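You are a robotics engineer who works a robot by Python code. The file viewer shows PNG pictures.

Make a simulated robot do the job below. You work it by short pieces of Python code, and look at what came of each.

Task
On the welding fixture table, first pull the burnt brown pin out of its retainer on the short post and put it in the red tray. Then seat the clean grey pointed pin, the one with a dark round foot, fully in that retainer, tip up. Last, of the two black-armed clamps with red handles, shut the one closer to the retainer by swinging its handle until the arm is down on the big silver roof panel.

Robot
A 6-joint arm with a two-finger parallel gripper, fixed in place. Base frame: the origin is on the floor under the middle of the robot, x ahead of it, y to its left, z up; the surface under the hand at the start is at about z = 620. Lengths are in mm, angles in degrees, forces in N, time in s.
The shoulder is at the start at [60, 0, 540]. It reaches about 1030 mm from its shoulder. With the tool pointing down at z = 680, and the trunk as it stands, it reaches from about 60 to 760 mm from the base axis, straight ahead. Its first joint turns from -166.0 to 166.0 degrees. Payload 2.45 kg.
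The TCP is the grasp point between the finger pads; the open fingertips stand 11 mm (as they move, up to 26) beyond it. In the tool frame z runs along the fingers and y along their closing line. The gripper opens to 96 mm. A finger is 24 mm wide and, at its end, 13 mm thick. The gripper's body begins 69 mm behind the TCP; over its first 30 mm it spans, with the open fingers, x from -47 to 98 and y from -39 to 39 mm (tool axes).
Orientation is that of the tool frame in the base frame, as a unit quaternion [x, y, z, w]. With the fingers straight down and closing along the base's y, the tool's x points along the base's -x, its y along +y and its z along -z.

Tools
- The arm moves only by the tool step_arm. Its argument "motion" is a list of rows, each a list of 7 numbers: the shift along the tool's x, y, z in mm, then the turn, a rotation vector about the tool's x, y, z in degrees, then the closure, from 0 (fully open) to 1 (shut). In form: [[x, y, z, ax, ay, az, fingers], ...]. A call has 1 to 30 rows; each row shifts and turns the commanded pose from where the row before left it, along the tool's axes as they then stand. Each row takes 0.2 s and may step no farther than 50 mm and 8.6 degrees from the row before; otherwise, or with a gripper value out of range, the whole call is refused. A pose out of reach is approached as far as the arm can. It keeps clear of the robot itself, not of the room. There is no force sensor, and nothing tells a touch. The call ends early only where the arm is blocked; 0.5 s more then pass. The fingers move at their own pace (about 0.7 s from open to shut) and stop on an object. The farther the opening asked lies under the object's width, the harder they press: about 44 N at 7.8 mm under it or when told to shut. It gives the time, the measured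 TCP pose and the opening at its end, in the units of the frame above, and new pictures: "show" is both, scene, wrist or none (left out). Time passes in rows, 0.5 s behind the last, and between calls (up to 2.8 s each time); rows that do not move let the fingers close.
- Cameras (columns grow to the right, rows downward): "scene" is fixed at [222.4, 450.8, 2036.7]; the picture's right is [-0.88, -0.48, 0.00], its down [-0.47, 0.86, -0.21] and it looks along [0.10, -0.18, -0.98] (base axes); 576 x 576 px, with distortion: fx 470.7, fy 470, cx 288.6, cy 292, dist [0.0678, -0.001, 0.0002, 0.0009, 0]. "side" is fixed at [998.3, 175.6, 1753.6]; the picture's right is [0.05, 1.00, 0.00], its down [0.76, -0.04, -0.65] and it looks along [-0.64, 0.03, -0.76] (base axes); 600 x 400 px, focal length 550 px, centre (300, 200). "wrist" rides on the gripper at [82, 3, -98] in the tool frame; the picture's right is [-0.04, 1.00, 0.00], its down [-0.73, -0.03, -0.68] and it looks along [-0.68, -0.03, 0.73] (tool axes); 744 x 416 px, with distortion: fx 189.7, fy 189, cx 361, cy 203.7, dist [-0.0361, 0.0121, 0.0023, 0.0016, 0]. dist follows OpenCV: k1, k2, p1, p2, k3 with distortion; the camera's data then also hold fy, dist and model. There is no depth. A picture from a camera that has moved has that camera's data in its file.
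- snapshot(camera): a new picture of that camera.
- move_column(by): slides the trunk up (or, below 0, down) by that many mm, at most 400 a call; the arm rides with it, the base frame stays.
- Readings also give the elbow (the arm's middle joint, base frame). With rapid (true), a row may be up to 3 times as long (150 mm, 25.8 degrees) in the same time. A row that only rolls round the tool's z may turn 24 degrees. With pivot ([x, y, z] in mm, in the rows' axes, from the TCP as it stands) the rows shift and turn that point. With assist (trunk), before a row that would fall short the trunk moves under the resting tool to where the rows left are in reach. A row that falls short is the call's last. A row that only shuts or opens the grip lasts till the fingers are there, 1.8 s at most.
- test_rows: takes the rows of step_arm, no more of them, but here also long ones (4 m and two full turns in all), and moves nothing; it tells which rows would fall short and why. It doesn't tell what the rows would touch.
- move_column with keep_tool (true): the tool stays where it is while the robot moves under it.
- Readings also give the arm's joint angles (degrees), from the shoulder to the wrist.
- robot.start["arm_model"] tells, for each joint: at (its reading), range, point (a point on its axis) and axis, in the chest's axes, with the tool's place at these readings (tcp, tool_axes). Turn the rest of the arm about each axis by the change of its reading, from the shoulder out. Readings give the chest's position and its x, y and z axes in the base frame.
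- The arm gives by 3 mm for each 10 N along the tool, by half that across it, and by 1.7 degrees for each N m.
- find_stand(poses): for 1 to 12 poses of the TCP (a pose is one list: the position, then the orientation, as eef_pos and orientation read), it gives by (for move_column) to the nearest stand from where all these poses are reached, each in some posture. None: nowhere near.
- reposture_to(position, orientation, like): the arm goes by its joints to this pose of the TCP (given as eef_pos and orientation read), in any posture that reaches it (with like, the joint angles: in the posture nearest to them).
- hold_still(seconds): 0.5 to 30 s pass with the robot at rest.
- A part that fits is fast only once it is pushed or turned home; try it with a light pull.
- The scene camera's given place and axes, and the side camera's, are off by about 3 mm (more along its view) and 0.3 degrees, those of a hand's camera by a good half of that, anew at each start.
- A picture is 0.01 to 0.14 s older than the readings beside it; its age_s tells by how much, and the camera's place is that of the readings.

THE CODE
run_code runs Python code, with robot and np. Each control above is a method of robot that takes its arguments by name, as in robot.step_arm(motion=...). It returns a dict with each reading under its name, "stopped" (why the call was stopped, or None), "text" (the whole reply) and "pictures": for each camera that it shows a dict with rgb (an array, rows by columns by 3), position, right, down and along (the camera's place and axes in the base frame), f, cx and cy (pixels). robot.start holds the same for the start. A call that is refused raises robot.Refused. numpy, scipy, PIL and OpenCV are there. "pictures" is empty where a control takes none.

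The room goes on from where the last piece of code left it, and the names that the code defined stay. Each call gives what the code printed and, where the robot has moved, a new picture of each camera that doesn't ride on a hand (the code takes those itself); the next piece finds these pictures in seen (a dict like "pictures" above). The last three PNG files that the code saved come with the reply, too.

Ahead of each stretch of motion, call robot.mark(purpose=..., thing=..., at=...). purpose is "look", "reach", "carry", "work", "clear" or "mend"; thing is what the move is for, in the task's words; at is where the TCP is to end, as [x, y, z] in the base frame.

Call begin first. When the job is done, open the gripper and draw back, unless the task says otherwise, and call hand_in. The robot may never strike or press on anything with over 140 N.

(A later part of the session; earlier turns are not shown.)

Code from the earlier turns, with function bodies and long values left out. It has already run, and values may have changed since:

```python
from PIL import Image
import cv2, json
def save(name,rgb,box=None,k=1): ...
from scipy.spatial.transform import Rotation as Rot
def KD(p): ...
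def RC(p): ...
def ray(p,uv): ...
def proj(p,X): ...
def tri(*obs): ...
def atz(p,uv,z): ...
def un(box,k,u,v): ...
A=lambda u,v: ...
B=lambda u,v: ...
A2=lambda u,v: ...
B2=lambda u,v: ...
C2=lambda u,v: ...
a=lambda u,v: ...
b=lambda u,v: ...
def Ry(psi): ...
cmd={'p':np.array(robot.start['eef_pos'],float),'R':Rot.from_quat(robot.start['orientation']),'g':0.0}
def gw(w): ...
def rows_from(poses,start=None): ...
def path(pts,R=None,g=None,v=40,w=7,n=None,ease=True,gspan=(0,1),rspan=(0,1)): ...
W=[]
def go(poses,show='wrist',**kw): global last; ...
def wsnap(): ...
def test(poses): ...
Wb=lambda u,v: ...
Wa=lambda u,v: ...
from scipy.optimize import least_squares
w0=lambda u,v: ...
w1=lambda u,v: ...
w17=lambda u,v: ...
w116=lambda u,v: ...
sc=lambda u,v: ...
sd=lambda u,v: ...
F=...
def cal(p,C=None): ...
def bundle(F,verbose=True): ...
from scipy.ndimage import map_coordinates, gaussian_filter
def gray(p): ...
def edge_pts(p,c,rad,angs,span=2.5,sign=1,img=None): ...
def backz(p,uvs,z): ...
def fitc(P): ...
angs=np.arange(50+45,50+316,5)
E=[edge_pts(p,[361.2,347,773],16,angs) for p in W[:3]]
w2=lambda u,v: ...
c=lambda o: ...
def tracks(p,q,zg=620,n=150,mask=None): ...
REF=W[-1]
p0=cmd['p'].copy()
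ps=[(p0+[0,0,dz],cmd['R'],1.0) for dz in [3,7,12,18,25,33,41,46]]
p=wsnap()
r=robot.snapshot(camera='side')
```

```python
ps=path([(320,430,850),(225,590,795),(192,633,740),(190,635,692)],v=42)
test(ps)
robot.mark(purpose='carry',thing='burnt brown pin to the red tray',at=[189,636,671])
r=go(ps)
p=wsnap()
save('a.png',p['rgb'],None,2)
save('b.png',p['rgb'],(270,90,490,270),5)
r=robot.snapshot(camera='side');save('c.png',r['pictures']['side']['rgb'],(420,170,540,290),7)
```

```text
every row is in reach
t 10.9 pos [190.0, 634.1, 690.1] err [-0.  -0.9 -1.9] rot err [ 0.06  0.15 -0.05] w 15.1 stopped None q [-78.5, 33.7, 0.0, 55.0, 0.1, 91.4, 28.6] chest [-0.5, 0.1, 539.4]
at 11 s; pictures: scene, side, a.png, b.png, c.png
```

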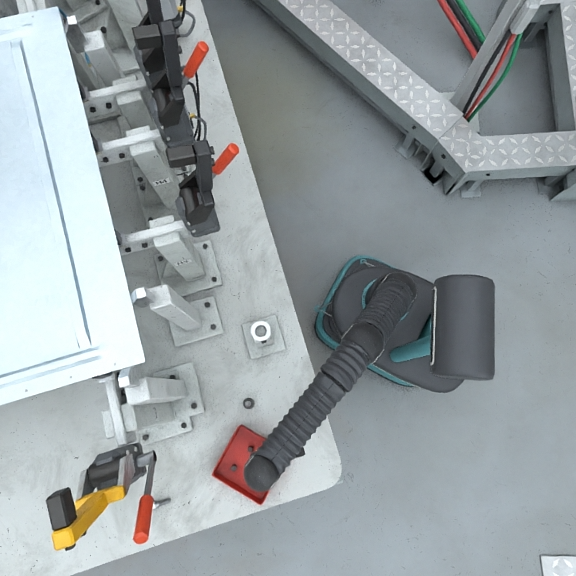

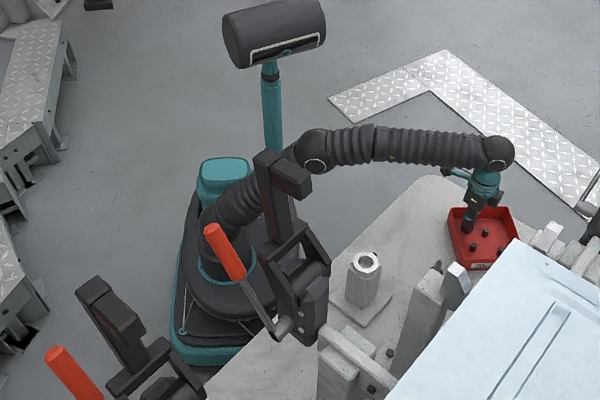

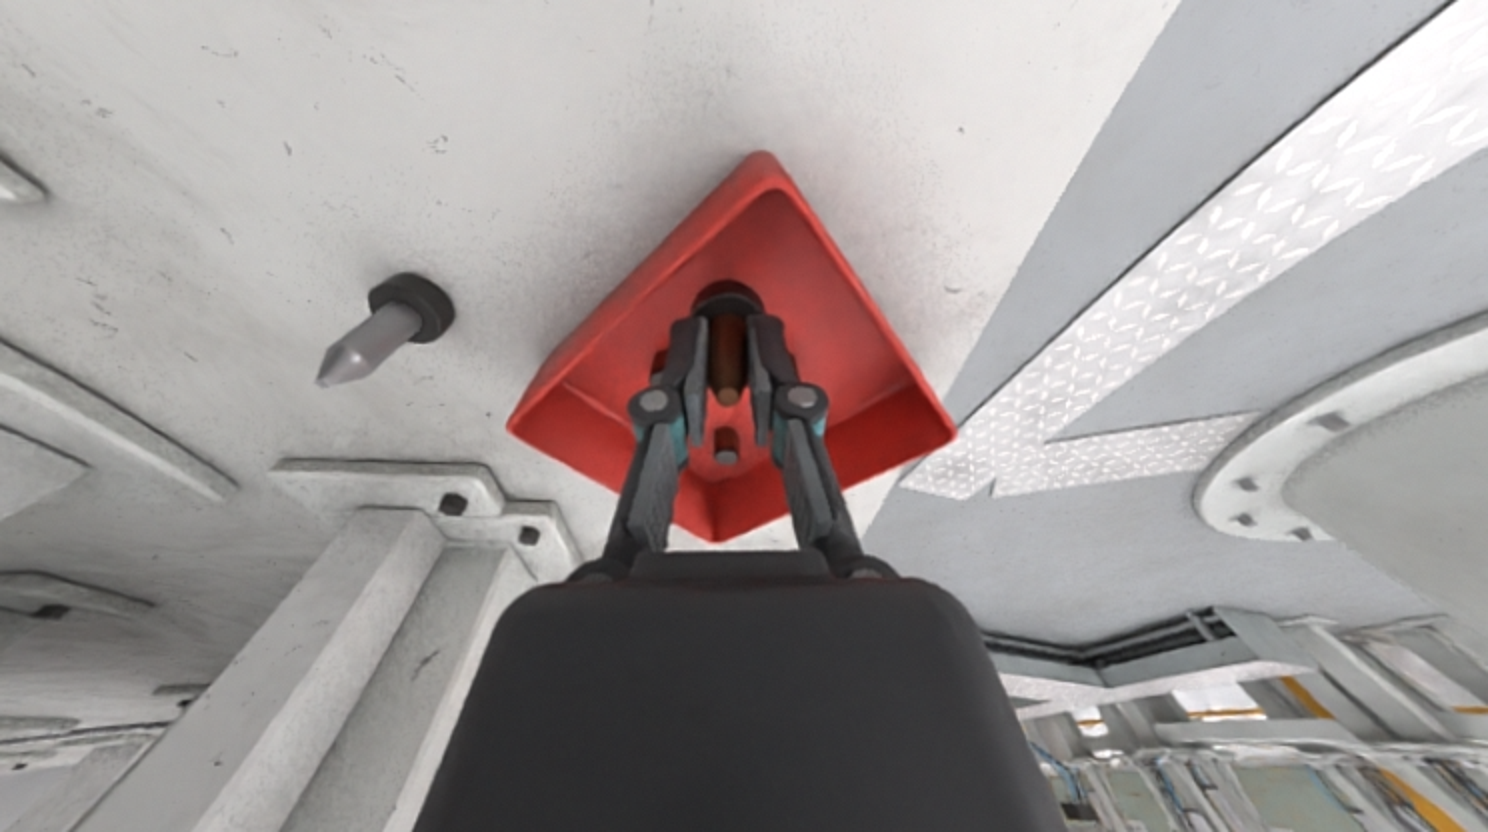

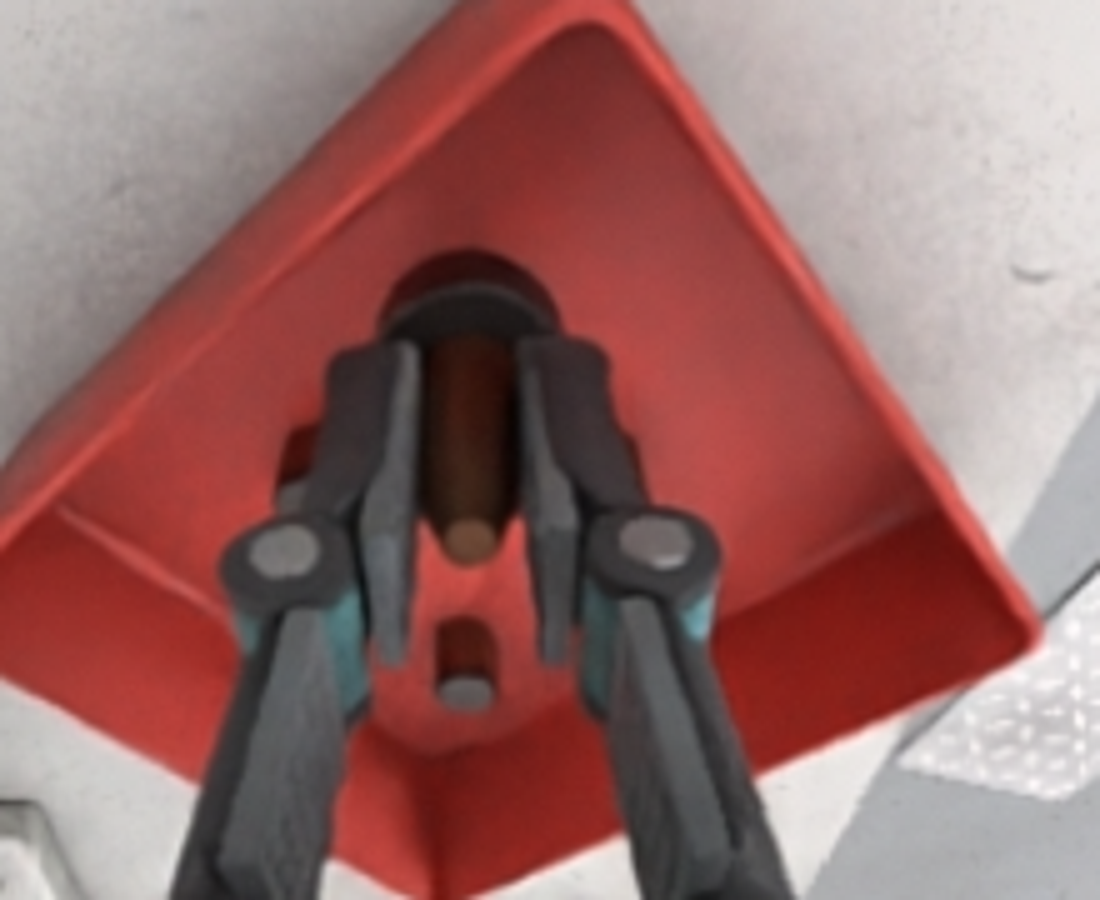

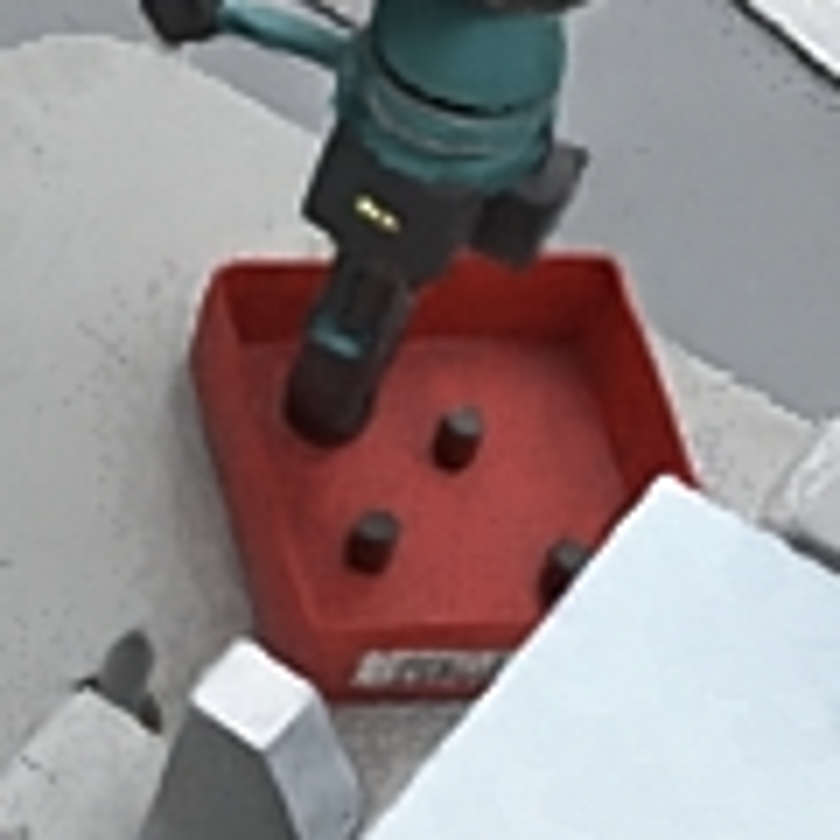

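```python
print(len(W))
W5=W[5]
w5=lambda u,v:(W5,un((270,90),5,u,v)); w5a=lambda u,v:(W5,un((0,0),2,u,v))
w2a=lambda u,v:(W[2],un((0,0),2,u,v))
F['tp3'].append(w5(466,692))
F['c3'].append(w5(1037,640)); F['c1'].append(w5a(510,428))
F['b7']=[sc(269,928),w5a(453,503)]
F['b8']=[sc(218,1026),w5a(529,535)]
F['b1'].append(w2a(358,320));F['b2'].append(w2a(483,325));F['b3'].append(w2a(573,363));F['b5'].append(w2a(529,435));F['b6'].append(w2a(749,470))
F['btip'].append(w2(466,490))
F['tp2'].append(w2a(1094,372));F['tp3'].append(w2a(1029,416))
F['gtip']=[A(341,571),B(557,403),w5a(321,383)]
PT=bundle(F)
def closest_on_vertical(p,uv,xy):
    o,v=ray(cal(p),uv);t=(np.array(xy)-o[:2])@v[:2]/(v[:2]@v[:2]);X=o+t*v;return X
d50=np.array([np.cos(np.radians(50)),np.sin(np.radians(50))])
print('tray pin3 base near edge',closest_on_vertical(*w5(466,616),PT['tp3'][:2]-7*d50))
print('foot bottom near edge',closest_on_vertical(*w5(470,250),W5['eef'][:2]-15*d50),'foot top',closest_on_vertical(*w5(470,284),W5['eef'][:2]-15*d50),'tip',closest_on_vertical(*w5(470,541),W5['eef'][:2]))
save('a.png',W5['rgb'],(150,125,240,205),11)
save('b.png',W[2]['rgb'],(435,148,485,193),18)
```

```text
6
{'scene': array([ 0.01, -2.2 , -0.25, -0.32,  0.16,  0.18]), 'side': array([ 4.17,  0.5 , -0.8 , -0.43, -0.08, -0.07]), 'wrist': array([-0.05,  0.3 ,  1.02, -0.15, -0.07,  0.06])} [[ 0.31  0.22  0.26 -0.05  0.05  0.01]
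 [-0.15 -0.19 -0.27  0.04 -0.05 -0.01]
 [-0.08 -0.    0.05 -0.01 -0.02  0.  ]
 [-0.07 -0.   -0.01 -0.02  0.01  0.01]]
b1 [656.3  188.26 636.06] [[-0.0, -0.1], [0.7, 0.2], [-0.7, -0.2]]
b2 [577.73 266.95 637.68] [[0.1, 0.3], [-0.3, -0.0], [0.6, 0.6], [-0.7, -0.4]]
b3 [556.68 344.79 636.38] [[-0.1, 0.1], [-0.2, -0.1], [0.5, 0.1], [-0.6, -0.0]]
b4 [506.47 394.   637.37] [[0.2, 0.2], [-0.4, 0.1], [0.3, 0.4], [0.1, -0.1]]
b5 [677.12 365.55 637.98] [[-0.1, 0.2], [0.2, 0.3], [-0.2, -0.5]]
b6 [535.53 577.14 639.25] [[-0.5, 0.2], [0.4, 0.3], [0.1, 0.3], [-0.7, -0.4]]
tp1 [239.12 642.38 639.68] [[-0.1, -0.2], [-0.0, 0.4], [0.7, 0.3]]
tp2 [194.19 684.62 640.01] [[0.5, -0.1], [0.2, 0.0], [0.3, 0.1], [-0.4, 0.0]]
tp3 [255.06 707.8  639.29] [[0.2, 0.3], [-0.1, 0.8], [0.1, 0.3], [-0.2, 0.2], [0.4, -0.6]]
gtip [304.49 536.42 680.59] [[-0.7, -0.4], [0.4, -0.5], [-0.0, -0.2]]
btip [361.18 347.83 812.39] [[-0.3, -0.8], [0.1, -0.1], [0.6, 0.6], [-0.3, -0.6]]
ret [360.99 347.82 772.18] [[0.2, 0.1], [-0.2, 0.1], [0.5, 0.6]]
c1 [294.57 599.97 665.44] [[-1.6, 0.1], [0.4, -0.2], [0.5, -0.1], [-0.2, -0.1]]
c2 [145.1  597.99 674.39] [[-0.0, 0.4], [-0.5, -0.2], [0.2, 0.5]]
c3 [143.   745.93 666.26] [[0.2, 0.7], [-0.9, -0.1], [0.0, 0.5], [-0.0, 0.2]]
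c4 [295.98 742.54 665.69] [[-0.2, -0.1], [0.4, 0.2]]
htop [ 548.47   80.08 1158.75] [[0.0, -0.0], [0.0, 0.0]]
h2top [ 718.07  -89.69 1155.78] [[0.1, -0.1], [0.0, 0.0]]
atop [ 547.78  161.32 1291.51] [[0.0, -0.0], [0.0, 0.0]]
a2top [ 717.41   -8.06 1290.13] [[-0.1, 0.1], [-0.1, -0.0]]
pcorner [ 508.34  541.67 1049.84] [[0.2, -0.1], [0.2, 0.0]]
b7 [441.   615.37 635.48] [[0.2, -0.5], [0.2, 0.2]]
b8 [438.37 675.34 637.44] [[0.1, -0.4], [0.2, 0.1]]
tray pin3 base near edge [250.09 702.86 619.77]
foot bottom near edge [178.3  624.37 640.63] foot top [178.41 624.29 652.84] tip [188.81 635.15 695.53]
at 11 s; pictures: a.png, b.png
```

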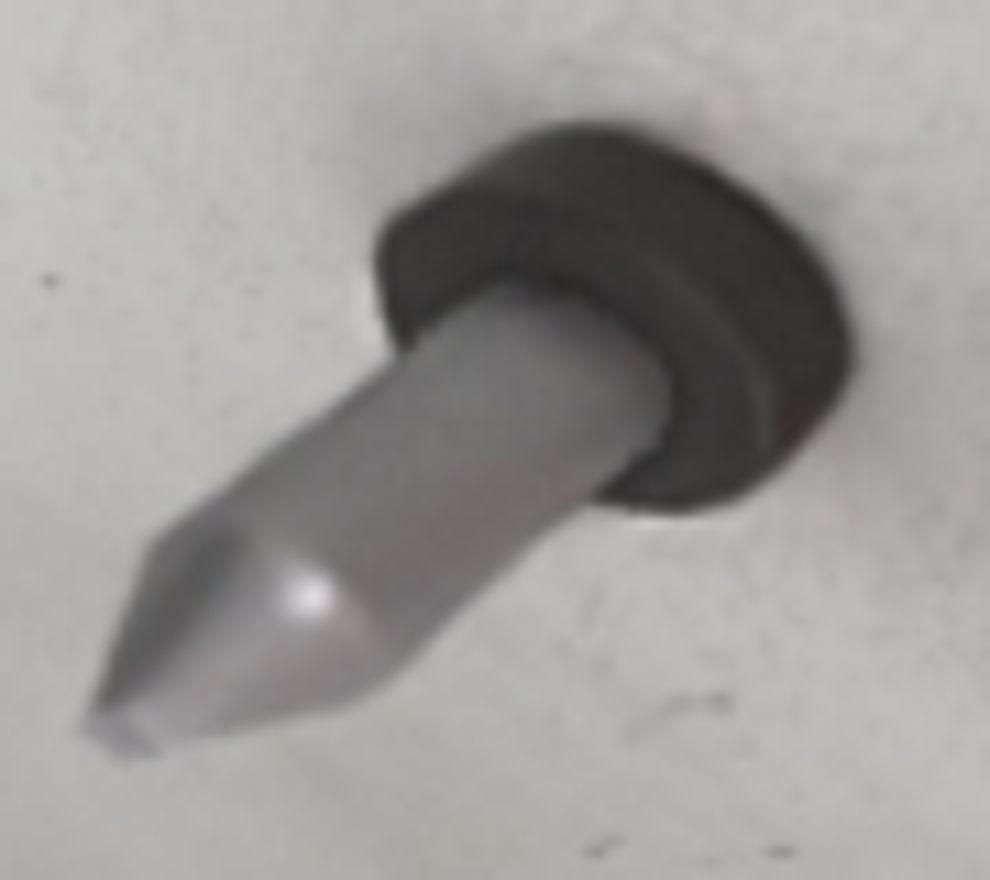

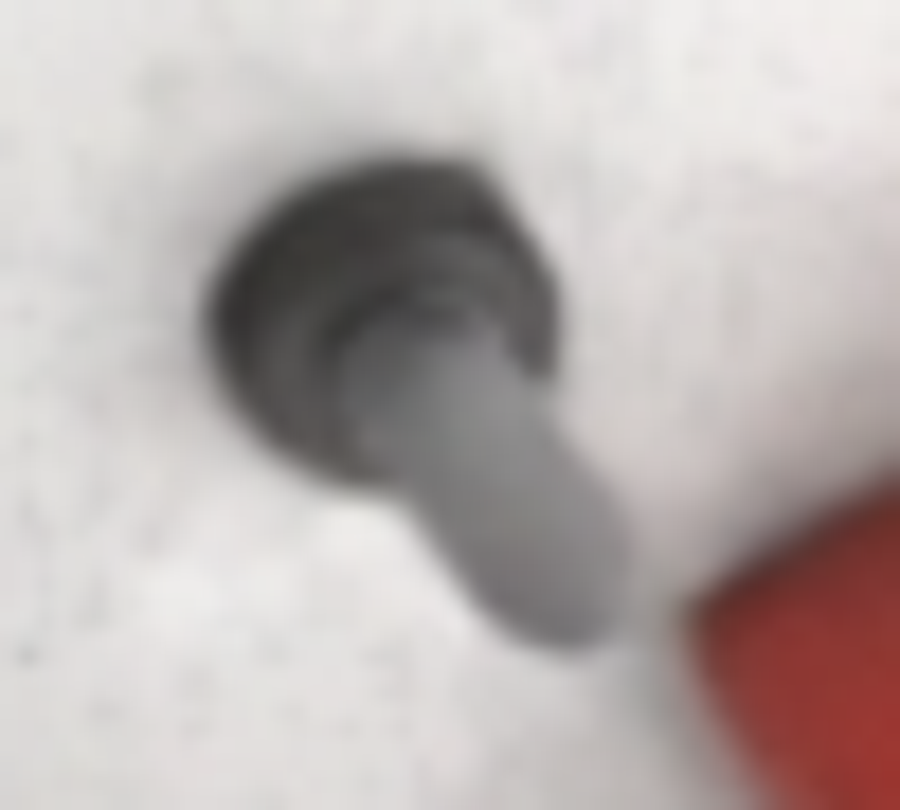

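```python
ps=[(np.array([189.5,636,z]),cmd['R'],1.0) for z in [683,676,672,671]]
r=go(ps,show='none')
robot.mark(purpose='clear',thing='burnt brown pin',at=[195,630,720])
r=go([(cmd['p'],cmd['R'],gw(32))])
p=wsnap()
save('a.png',p['rgb'],(270,90,490,270),5)
```

```text
t 11.9 pos [188.8, 635.3, 671.9] err [-0.7 -0.7  0.9] rot err [ 0.06  0.15 -0.05] w 15.1 stopped None q [-78.5, 33.6, 0.0, 58.1, 0.1, 88.3, 28.6] chest [-0.5, 0.1, 539.5]
t 12.7 pos [189.3, 636.4, 670.2] err [-0.2  0.4 -0.8] rot err [ 0.06  0.15 -0.05] w 32.4 stopped None q [-78.5, 33.6, 0.0, 58.2, 0.1, 88.2, 28.6] chest [-0.5, 0.1, 539.4]
at 13 s; pictures: scene, side, a.png
```

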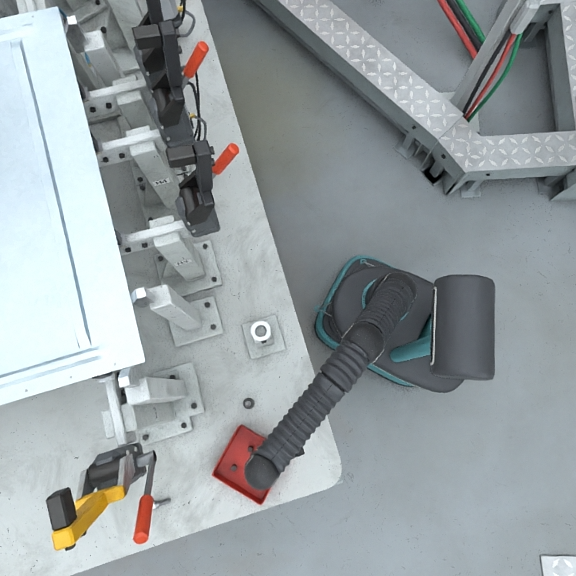

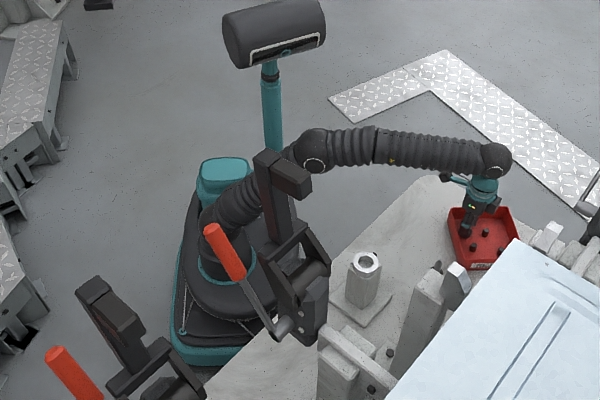

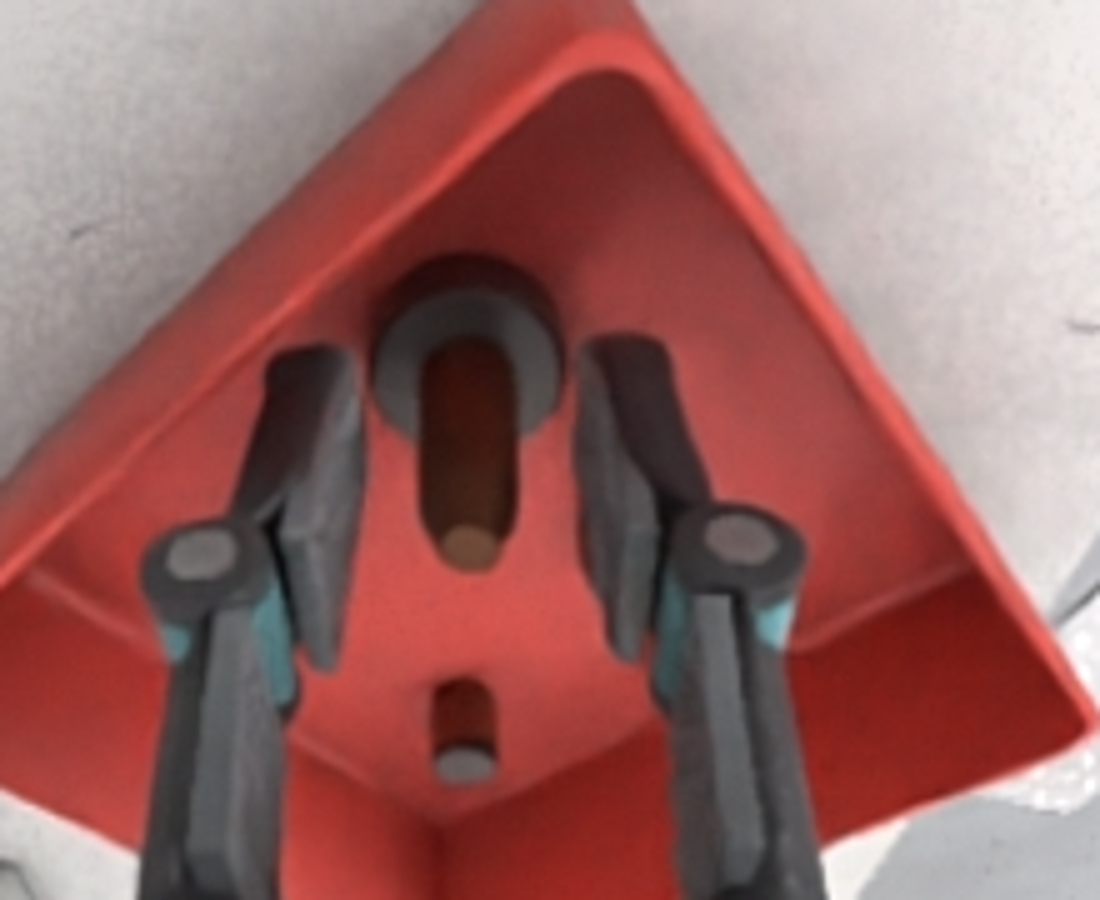

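```python
ps=[(np.array([189.5,636,z]),cmd['R'],gw(32)) for z in [681,700]]
sv=dict(cmd);cmd['p']=ps[-1][0]
ps2=path([(200,626,728),(250,583,740),(297,543,725),(305,536.3,700),(305.3,536.2,689)],g=gw(38),v=34,gspan=(0.3,0.8))
cmd.update(sv)
ps+=ps2
for q in ps: print(q[0])
robot.mark(purpose='reach',thing='clean grey pointed pin',at=[304.5,536.4,668])
r=go(ps)
p=wsnap()
save('a.png',p['rgb'],(300,110,430,250),7)
```

```text
[189.5 636.  681. ]
[189.5 636.  700. ]
[192.08 633.45 709.41]
[199.97 626.02 727.96]
[219.46 609.01 739.36]
[241.36 590.34 740.29]
[263.31 571.69 739.59]
[284.92 553.28 735.31]
[301.1  539.52 716.97]
[305.17 536.19 697.64]
[305.3 536.2 689. ]
t 15.4 pos [304.3, 535.4, 688.6] err [-1.  -0.8 -0.4] rot err [ 0.11  0.3  -0.1 ] w 37.4 stopped None q [-65.3, 23.6, 0.0, 71.7, 0.3, 84.8, 15.4] chest [-0.5, 0.1, 539.4]
at 15 s; pictures: scene, side, a.png
```

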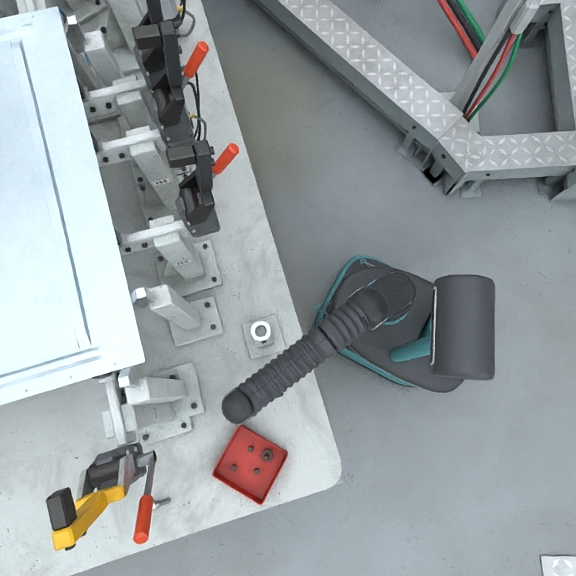

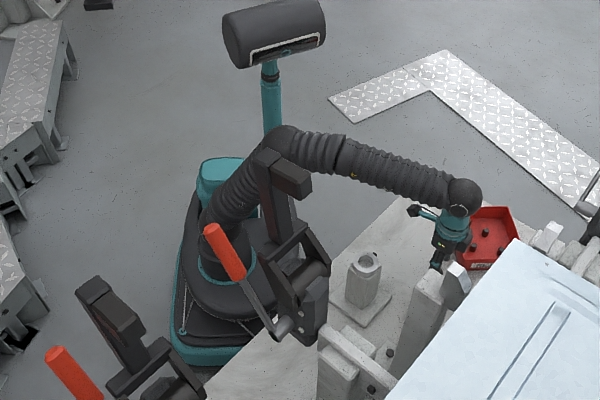

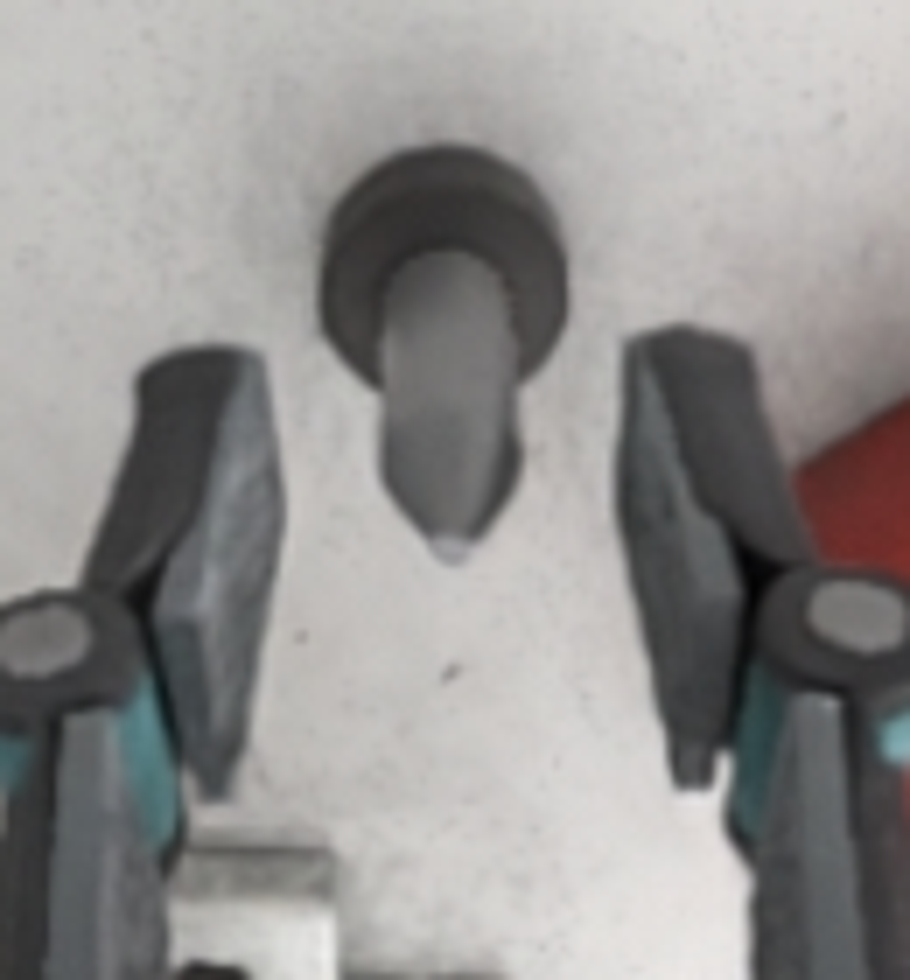

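```python
W7=W[7]
def foot_model(x,r,h,n=720):
    t=np.linspace(0,2*np.pi,n,endpoint=False)
    return np.r_[np.c_[x[0]+r*np.cos(t),x[1]+r*np.sin(t),x[2]+0*t],np.c_[x[0]+r*np.cos(t),x[1]+r*np.sin(t),x[2]+h+0*t]]
def radial_edges(p,c,angs,r0,r1,ch=None):
    G=gray(p) if ch is None else p['rgb'][:,:,ch].astype(float);out=[]
    for t in np.radians(angs):
        rr=np.linspace(r0,r1,200);uv=np.array(c)+np.c_[rr*np.cos(t),rr*np.sin(t)]
        v=map_coordinates(G,[uv[:,1],uv[:,0]],order=3);d=np.gradient(gaussian_filter(v,4));i=np.argmax(d[5:-5])+5;out.append(uv[i])
    return np.array(out)
def hullres(p,x,r,h,pts):
    H=cv2.convexHull(proj(cal(p),foot_model(x,r,h,180)).astype(np.float32))
    return np.array([cv2.pointPolygonTest(H,(float(u),float(v)),True) for u,v in pts])
e7=radial_edges(W7,un((300,110),7,445,280),np.r_[130:411:8],12,24)
e5=radial_edges(W5,un((150,125),11,620,320),np.r_[190:445:8],13,26)
s=least_squares(lambda x:np.r_[hullres(W7,x[:3],x[3],x[4],e7),hullres(W5,x[:3],x[3],x[4],e5)],[304.5,536,620,15,12],diff_step=None,x_scale=1,jac=lambda x:np.array([(np.r_[hullres(W7,(x+d)[:3],(x+d)[3],(x+d)[4],e7),hullres(W5,(x+d)[:3],(x+d)[3],(x+d)[4],e5)]-np.r_[hullres(W7,(x-d)[:3],(x-d)[3],(x-d)[4],e7),hullres(W5,(x-d)[:3],(x-d)[3],(x-d)[4],e5)])/.2 for d in np.eye(5)*.1]).T,loss='soft_l1',f_scale=.3)
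print(s.x,np.std(s.fun))
def fit(f,x0):
    x0=np.array(x0,float)
    return least_squares(f,x0,jac=lambda x:np.array([(f(x+d)-f(x-d))/.2 for d in np.eye(len(x0))*.1]).T,loss='soft_l1',f_scale=.3)
s=fit(lambda x:hullres(W7,[x[0],x[1],620],x[2],x[3],e7),[304.5,536,15,12]);print('z620',s.x,np.std(s.fun))
print('tip',tri(c((W7,un((300,110),7,451,547))),c((W5,un((150,125),11,120,733)))))
# brown pin standing in the tray, same tool frame
e6=radial_edges(W[6],un((270,90),5,468,350),np.r_[130:411:8],14,25,ch=0)
s=fit(lambda x:hullres(W[6],[x[0],x[1],623],x[2],x[3],e6),[189,636,15,12]);print('brown',s.x,np.std(s.fun),W[6]['eef'])
```

```text
[305.26 536.71 616.55  15.73  14.38] 0.5920755551902841
z620 [305.32 536.85  15.99  10.77] 0.14850666134789609
tip (array([305.18, 536.89, 680.79]), [0.7, 0.7])
brown [188.51 636.62  16.23  10.28] 0.3898954874938013 [189.3 636.4 670.2]
at 15 s; pictures: none, as the robot has not moved
```

```python
ps=path([[306.0,537.3,668.5]],g=gw(28),n=3)
ps+=[(ps[-1][0],ps[-1][1],1.0)]
r=go(ps)
p=wsnap()
save('a.png',p['rgb'],(300,120,430,260),7)
```

```text
t 17.0 pos [306.5, 537.3, 666.6] err [ 0.5  0.  -1.9] rot err [ 0.01  0.26 -0.1 ] w 16.1 stopped None q [-65.3, 23.9, 0.0, 74.2, 0.3, 81.9, 15.4] chest [-0.5, 0.1, 539.4]
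at 17 s; pictures: scene, side, a.png
```

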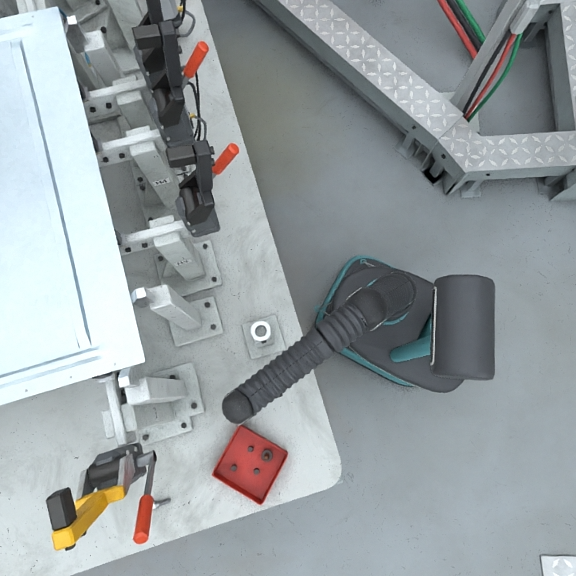

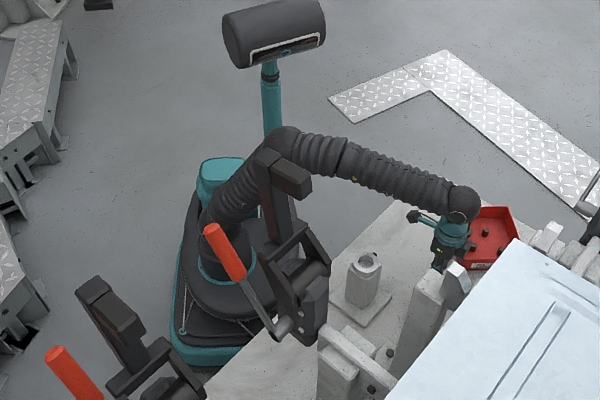

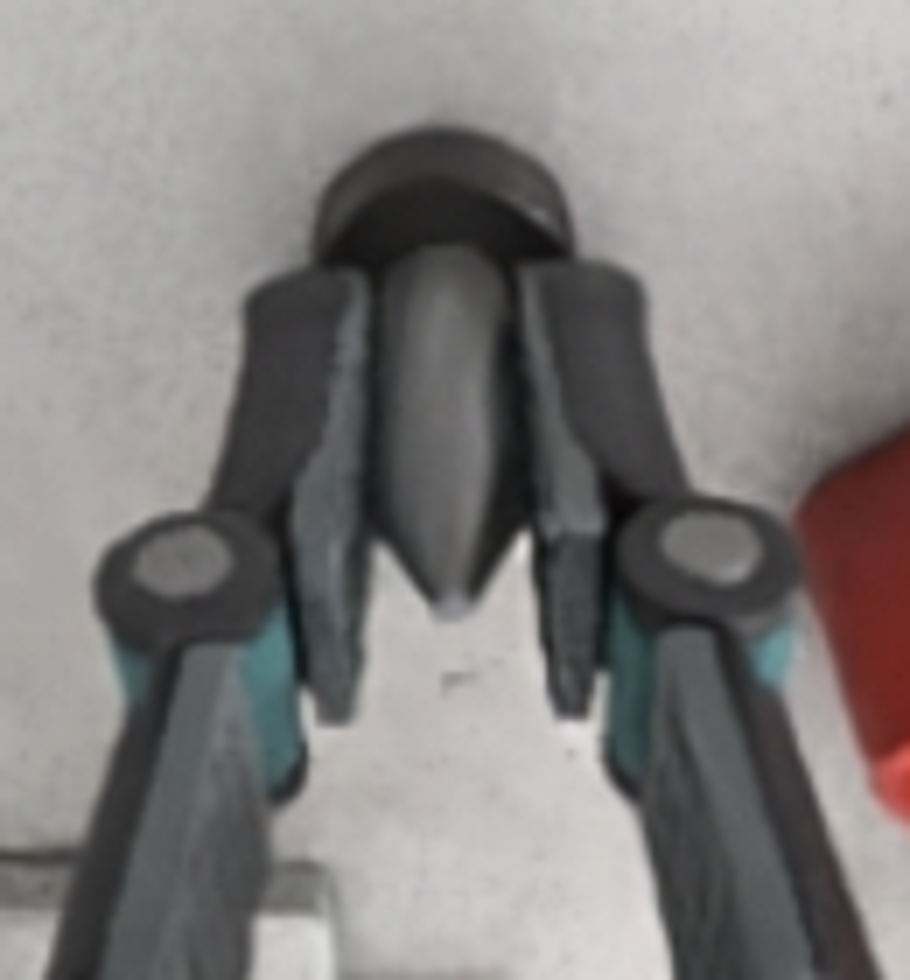

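```python
def toolcam(p):
    q=cal(p);R=Rot.from_quat(p['quat']);o=dict(q)
    o['position']=R.inv().apply(q['position']-p['eef'])
    for k in ['right','down','along']: o[k]=R.inv().apply(q[k])
    return o
for i in [3,4,5,8]: t=toolcam(W[i]);print(i,t['position'],t['along'])
TC=toolcam(W[8])
def foot_in_tool(p,zb,r=16):
    e=radial_edges(p,un((300,120),7,443,260),np.r_[200:341:5],13,24,ch=0)
    P=np.array([atz(TC,uv,zb) for uv in e])
    s=fit(lambda x:np.hypot(P[:,0]-x[0],P[:,1]-x[1])-r,[0,0]);s2=fitc(P)
    return s.x,np.std(s.fun),s2
for zb in [45,47,49]:
    print(zb,'grey',foot_in_tool(W[8],zb));print(zb,'brown',foot_in_tool(W[5],zb))
print('grey tip',[atz(TC,un((300,120),7,451,603),z) for z in (-12,-13,-14,-15)])
print('brown tip',[atz(TC,un((300,120),7,446,550),z) for z in (-4,-5,-6,-7)])
# the empty bore from the picture after the pull
e4=edge_pts(W[4],[361.2,347.7,773],16.4,np.r_[125:336:6],span=2)
for z in (771,773,775): print(z,fitc(backz(W[4],e4,z)),W[4]['eef'])
```

```text
3 [ 81.08   3.05 -97.87] [-0.68 -0.03  0.73]
4 [ 80.79   3.27 -98.53] [-0.68 -0.03  0.73]
5 [ 80.86   3.63 -98.07] [-0.68 -0.03  0.73]
8 [ 81.69   3.63 -98.51] [-0.68 -0.03  0.73]
45 grey (array([3.11, 1.98]), np.float64(0.12793877668850903), (array([ 3.21,  1.98, 15.92]), np.float64(0.12645486580128673)))
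45 brown (array([1.39, 2.19]), np.float64(0.23207767097065005), (array([ 2.41,  2.26, 15.16]), np.float64(0.1352946930265818)))
47 grey (array([2.28, 1.96]), np.float64(0.13360589329712017), (array([ 2.11,  1.96, 16.14]), np.float64(0.12821742050469503)))
47 brown (array([0.54, 2.2 ]), np.float64(0.19694358953446384), (array([ 1.31,  2.24, 15.37]), np.float64(0.1371859070412785)))
49 grey (array([1.45, 1.95]), np.float64(0.16138654801361396), (array([ 1.02,  1.93, 16.36]), np.float64(0.1299799855670193)))
49 brown (array([-0.31,  2.2 ]), np.float64(0.16716693775893704), (array([ 0.2 ,  2.22, 15.58]), np.float64(0.13907729866117136)))
grey tip [array([ -0.56,   2.21, -12.  ]), array([  0.39,   2.23, -13.  ]), array([  1.34,   2.25, -14.  ]), array([  2.29,   2.26, -15.  ])]
brown tip [array([-1.21,  1.82, -4.  ]), array([-0.33,  1.84, -5.  ]), array([ 0.55,  1.86, -6.  ]), array([ 1.43,  1.88, -7.  ])]
771 (array([361.45, 348.2 ,  16.68]), np.float64(0.3696026839319876)) [361.1 346.9 853.2]
773 (array([360.85, 347.53,  16.5 ]), np.float64(0.36539637816072057)) [361.1 346.9 853.2]
775 (array([360.24, 346.86,  16.31]), np.float64(0.36119180199129813)) [361.1 346.9 853.2]
at 17 s; pictures: none, as the robot has not moved
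```

```python
ps=path([(307,534,705),(326,465,800),(352,380,848),(362.6,350,841),(363.3,348.5,830)],v=38)
for q in ps: print(q[0])
robot.mark(purpose='carry',thing='clean grey pointed pin to the retainer',at=[362.3,349,808])
r=go(ps)
p=wsnap()
save('a.png',p['rgb'],(315,110,415,210),10)
save('b.png',REF['rgb'],(315,110,415,210),10)
```

```text
[306.15 536.89 680.27]
[307.02 533.94 705.29]
[310.49 521.44 736.19]
[315.86 501.9  762.99]
[322.15 479.01 786.82]
[328.8  454.86 809.3 ]
[336.18 429.12 829.63]
[345.3  400.01 843.59]
[355.93 368.63 848.87]
[362.75 349.62 839.98]
[363.3 348.5 830. ]
t 19.6 pos [364.3, 348.9, 827.2] err [ 1.   0.4 -2.8] rot err [ 0.01  0.26 -0.1 ] w 16.1 stopped None q [-48.9, 7.0, 0.0, 73.8, 0.2, 99.4, -1.0] chest [-0.5, 0.0, 539.4]
at 20 s; pictures: scene, side, a.png, b.png
```

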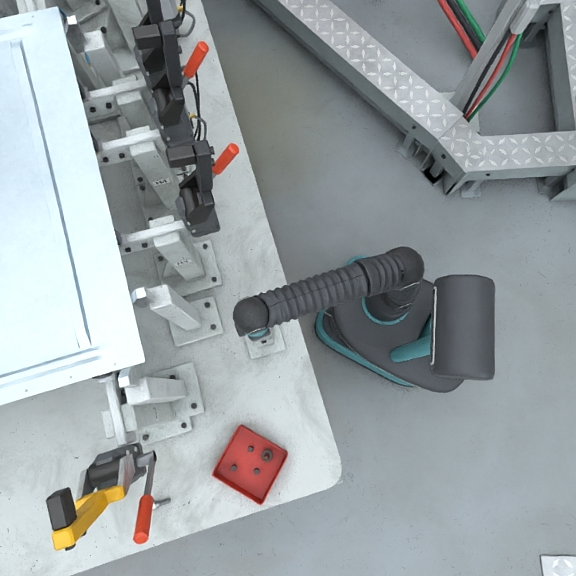

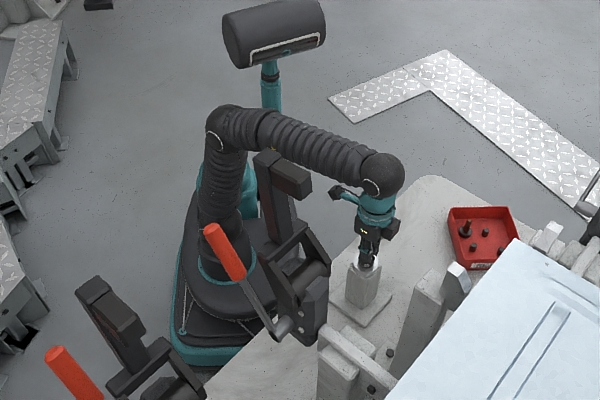

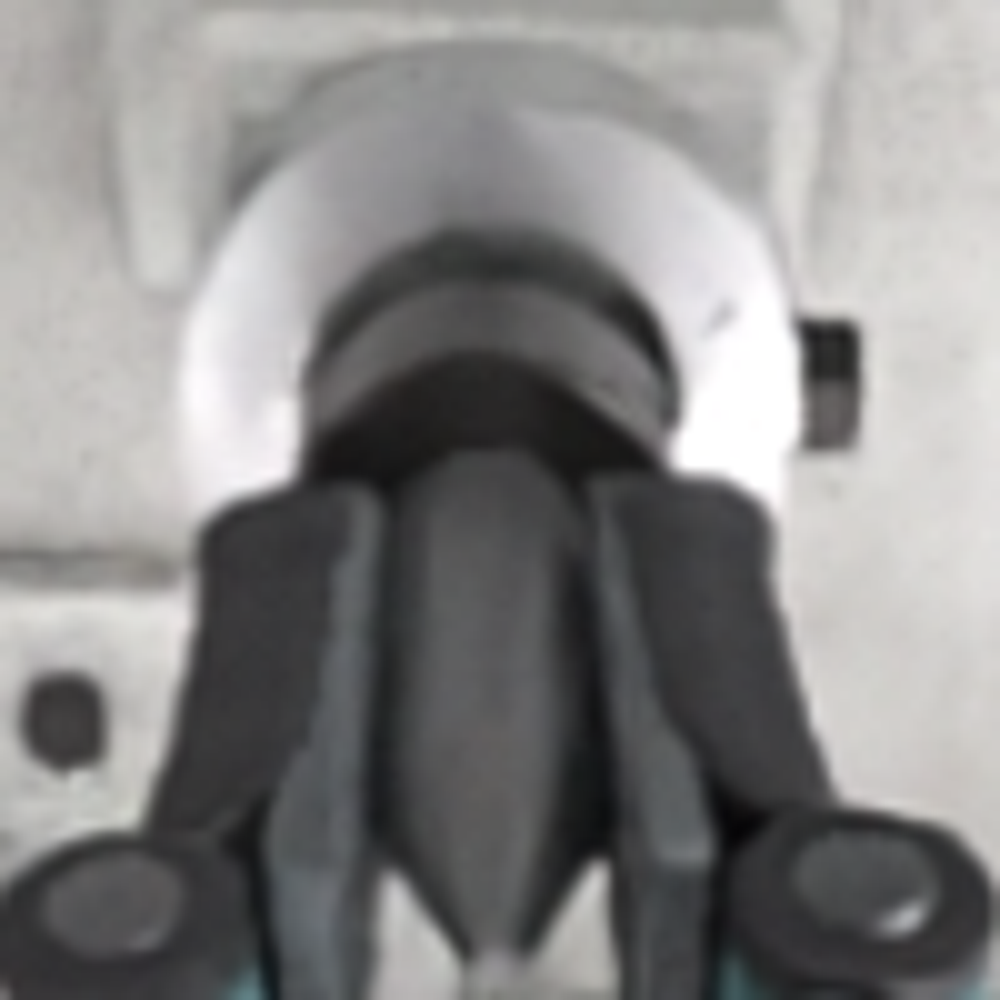

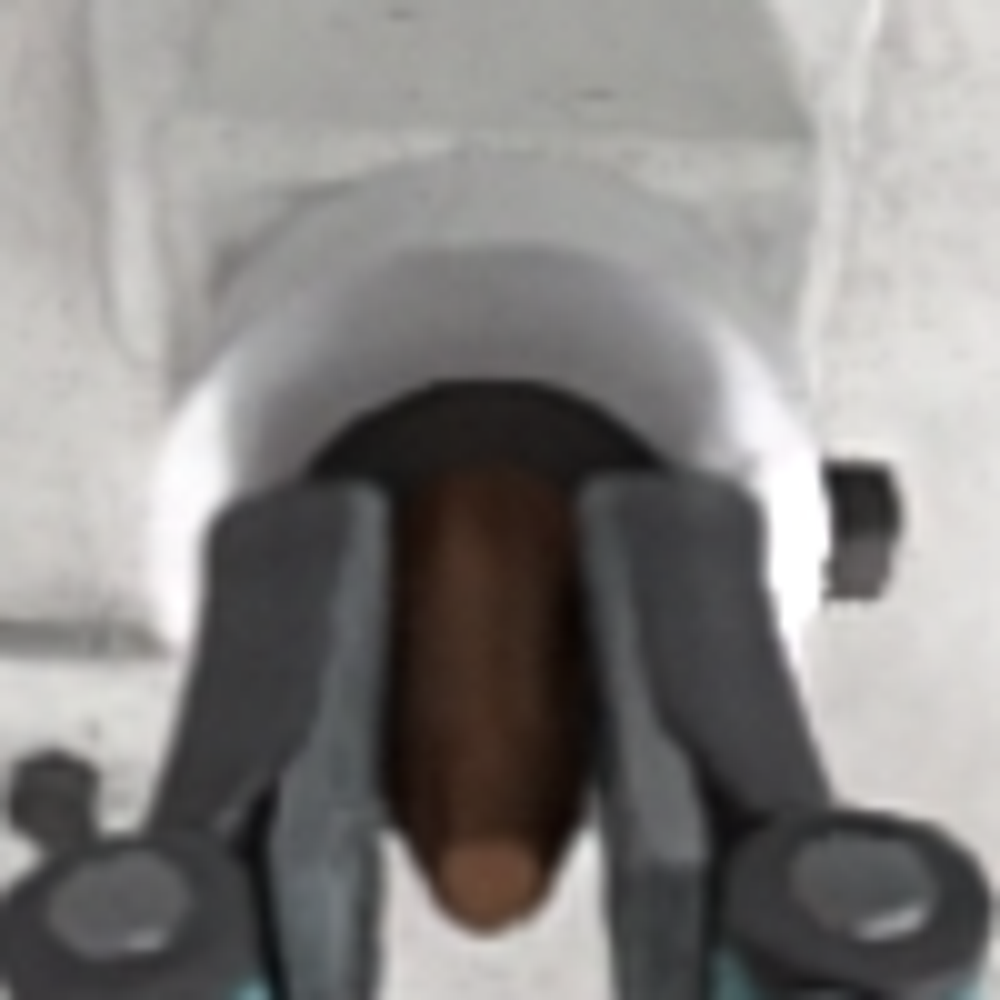

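```python
W9=W[9]
def edges_signed(p,c,angs,r0,r1,sign=1):
    G=gray(p);out=[]
    for t in np.radians(angs):
        rr=np.linspace(r0,r1,200);uv=np.array(c)+np.c_[rr*np.cos(t),rr*np.sin(t)]
        v=map_coordinates(G,[uv[:,1],uv[:,0]],order=3);d=sign*np.gradient(gaussian_filter(v,4));i=np.argmax(d[5:-5])+5;out.append(uv[i])
    return np.array(out)
eb=edges_signed(W9,un((315,110),10,490,410),np.r_[200:356:5],16,22)
for z in (52,54,56,58):
    P=np.array([atz(TC,uv,z) for uv in eb]);s=fit(lambda x:np.hypot(P[:,0]-x[0],P[:,1]-x[1])-16.5,[0,0])
    print('bore now',z,fitc(P),s.x)
eb0=edges_signed(REF,un((315,110),10,490,570),np.r_[215:326:5],16,23)
for z in (32,34,36):
    P=np.array([atz(TC,uv,z) for uv in eb0]);s=fit(lambda x:np.hypot(P[:,0]-x[0],P[:,1]-x[1])-16.5,[0,0])
    print('bore ref',z,fitc(P),s.x)
# relative camera pose between pictures by tracked static features
def relpose(pa,pb,zs):
    pass
print(W9['position'],W9['eef'],REF['position'],REF['eef'],W[2]['position'],W[2]['eef'])
print('tip now',un((315,110),10,495,970),'before',un((300,120),7,451,603))
for z in (771,773,775): print(z,fitc(backz(W9,eb,z)))
```

```text
bore now 52 (array([ 4.44,  2.71, 16.24]), np.float64(0.1559430859543191)) [4.13 2.66]
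bore now 54 (array([ 3.41,  2.7 , 16.46]), np.float64(0.15801599432697674)) [3.37 2.69]
bore now 56 (array([ 2.39,  2.69, 16.67]), np.float64(0.16008896723313437)) [2.61 2.72]
bore now 58 (array([ 1.36,  2.68, 16.89]), np.float64(0.1621620076901191)) [1.85 2.75]
bore ref 32 (array([ 0.76,  2.08, 16.54]), np.float64(0.10464725078475895)) [0.81 2.09]
bore ref 34 (array([-0.48,  2.06, 16.79]), np.float64(0.106259488807251)) [-0.15  2.09]
bore ref 36 (array([-1.72,  2.04, 17.05]), np.float64(0.10787211735000692)) [-1.1   2.08]
[308.3 286.9 925.8] [364.3 348.9 827.2] [305.8 287.7 905.6] [360.9 347.7 806.7] [308.6 285.7 926.2] [362.2 346.2 827.8]
tip now (364.05, 206.55) before (364.0, 205.71428571428572)
771 (array([360.  , 347.28,  16.63]), np.float64(0.15872629317881687))
773 (array([359.34, 346.51,  16.42]), np.float64(0.1566672501161086))
775 (array([358.68, 345.73,  16.2 ]), np.float64(0.15460828509452423))
at 20 s; pictures: none, as the robot has not moved
```

```python
ps=[(np.array(q),cmd['R'],1.0) for q in [(362.5,348.4,827),(362.3,348.4,824),(362.3,348.4,821),(362.3,348.4,818),(362.3,348.4,815)]]
r=go(ps)
p=wsnap()
save('a.png',p['rgb'],(315,110,415,210),10)
```

```text
t 20.7 pos [360.4, 348.4, 823.4] err [-1.9  0.   8.4] rot err [ 0.21  0.1  -0.05] w 16.1 stopped None q [-49.1, 6.4, 0.0, 75.2, 0.2, 98.1, -0.8] chest [-0.6, -0.2, 539.8]
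at 21 s; pictures: scene, side, a.png
```

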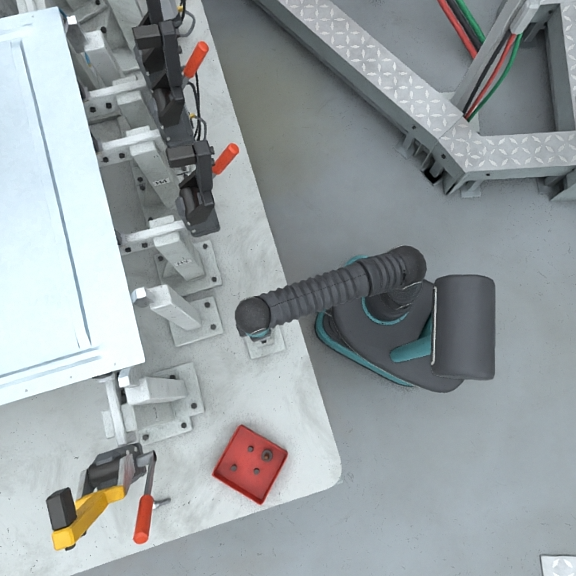

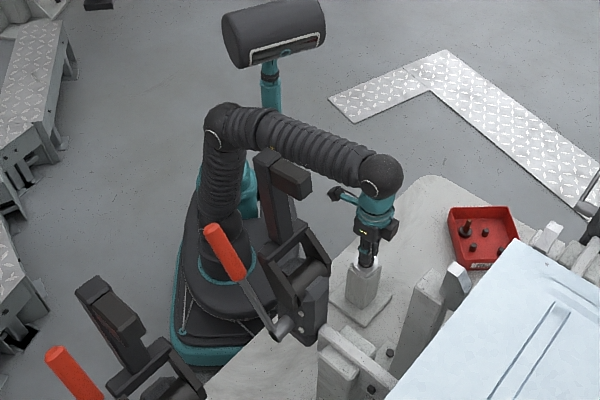

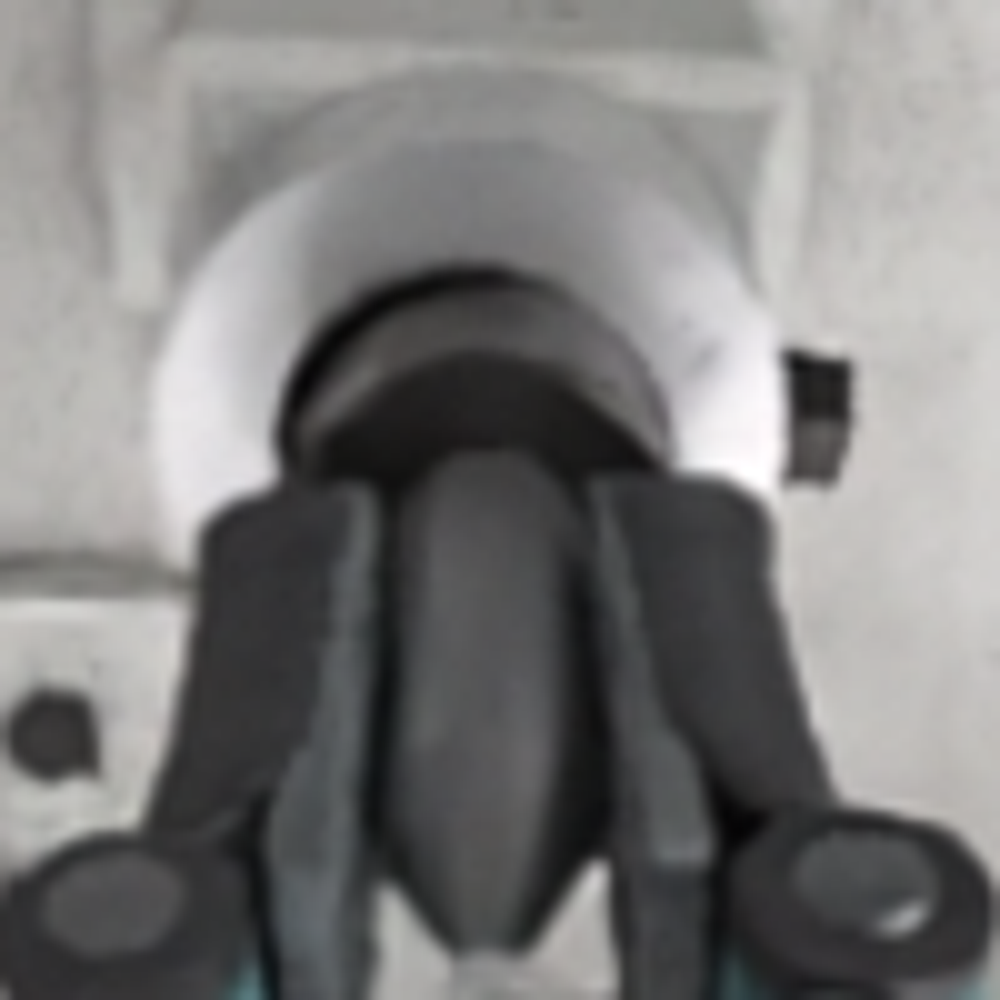

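```python
W10=W[10]
eb=edges_signed(W10,un((315,110),10,470,440),np.r_[178:290:4],15.5,22)
ef=edges_signed(W10,un((315,110),10,485,450),np.r_[300:356:4],15,21)
e8=radial_edges(W[8],un((300,120),7,443,260),np.r_[190:351:5],13,24)
def cf(e,z,r=None):
    P=np.array([atz(TC,uv,z) for uv in e])
    if r is None: return fitc(P)
    s=fit(lambda x:np.hypot(P[:,0]-x[0],P[:,1]-x[1])-r,[0,0]);return s.x,np.std(s.fun)
for z in (47,49):
    print(z,'bore',cf(eb,z),cf(eb,z,16.4),'foot',cf(e8,z),'right side',cf(ef,z,16.1))
# outer ring
eo=np.r_[edges_signed(W10,un((315,110),10,470,440),np.r_[165:215:4],28,35,-1),edges_signed(W10,un((315,110),10,470,440),np.r_[325:342:4],28,35,-1)]
print(cf(eo,48))
im=cv2.resize(W10['rgb'][110:180,320:410],None,fx=12,fy=12,interpolation=cv2.INTER_CUBIC)
im=(255*(im/255.)**.6).astype(np.uint8)
for e,col in ((eb,(255,0,0)),(e8,(0,255,0)),(eo,(0,0,255))):
    for u,v in e: cv2.circle(im,(int((u-320+.5)*12),int((v-110+.5)*12)),2,col,-1)
Image.fromarray(im).save('a.png')
```

```text
47 bore (array([ 2.73,  1.13, 16.8 ]), np.float64(0.11791792582399188)) (array([3.12, 0.87]), np.float64(0.1270646482433228)) foot (array([ 2.29,  1.99, 15.98]), np.float64(0.13287215246291953)) right side (array([2.55, 1.95]), np.float64(0.11595490296366853))
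49 bore (array([ 1.65,  1.1 , 17.04]), np.float64(0.11954525913446062)) (array([2.25, 0.69]), np.float64(0.14319731030594687)) foot (array([ 1.2 ,  1.97, 16.2 ]), np.float64(0.13469951711650902)) right side (array([1.59, 2.11]), np.float64(0.12350450842774319))
(array([ 2.16,  0.91, 27.08]), np.float64(0.17644049172290893))
at 21 s; pictures: a.png
```

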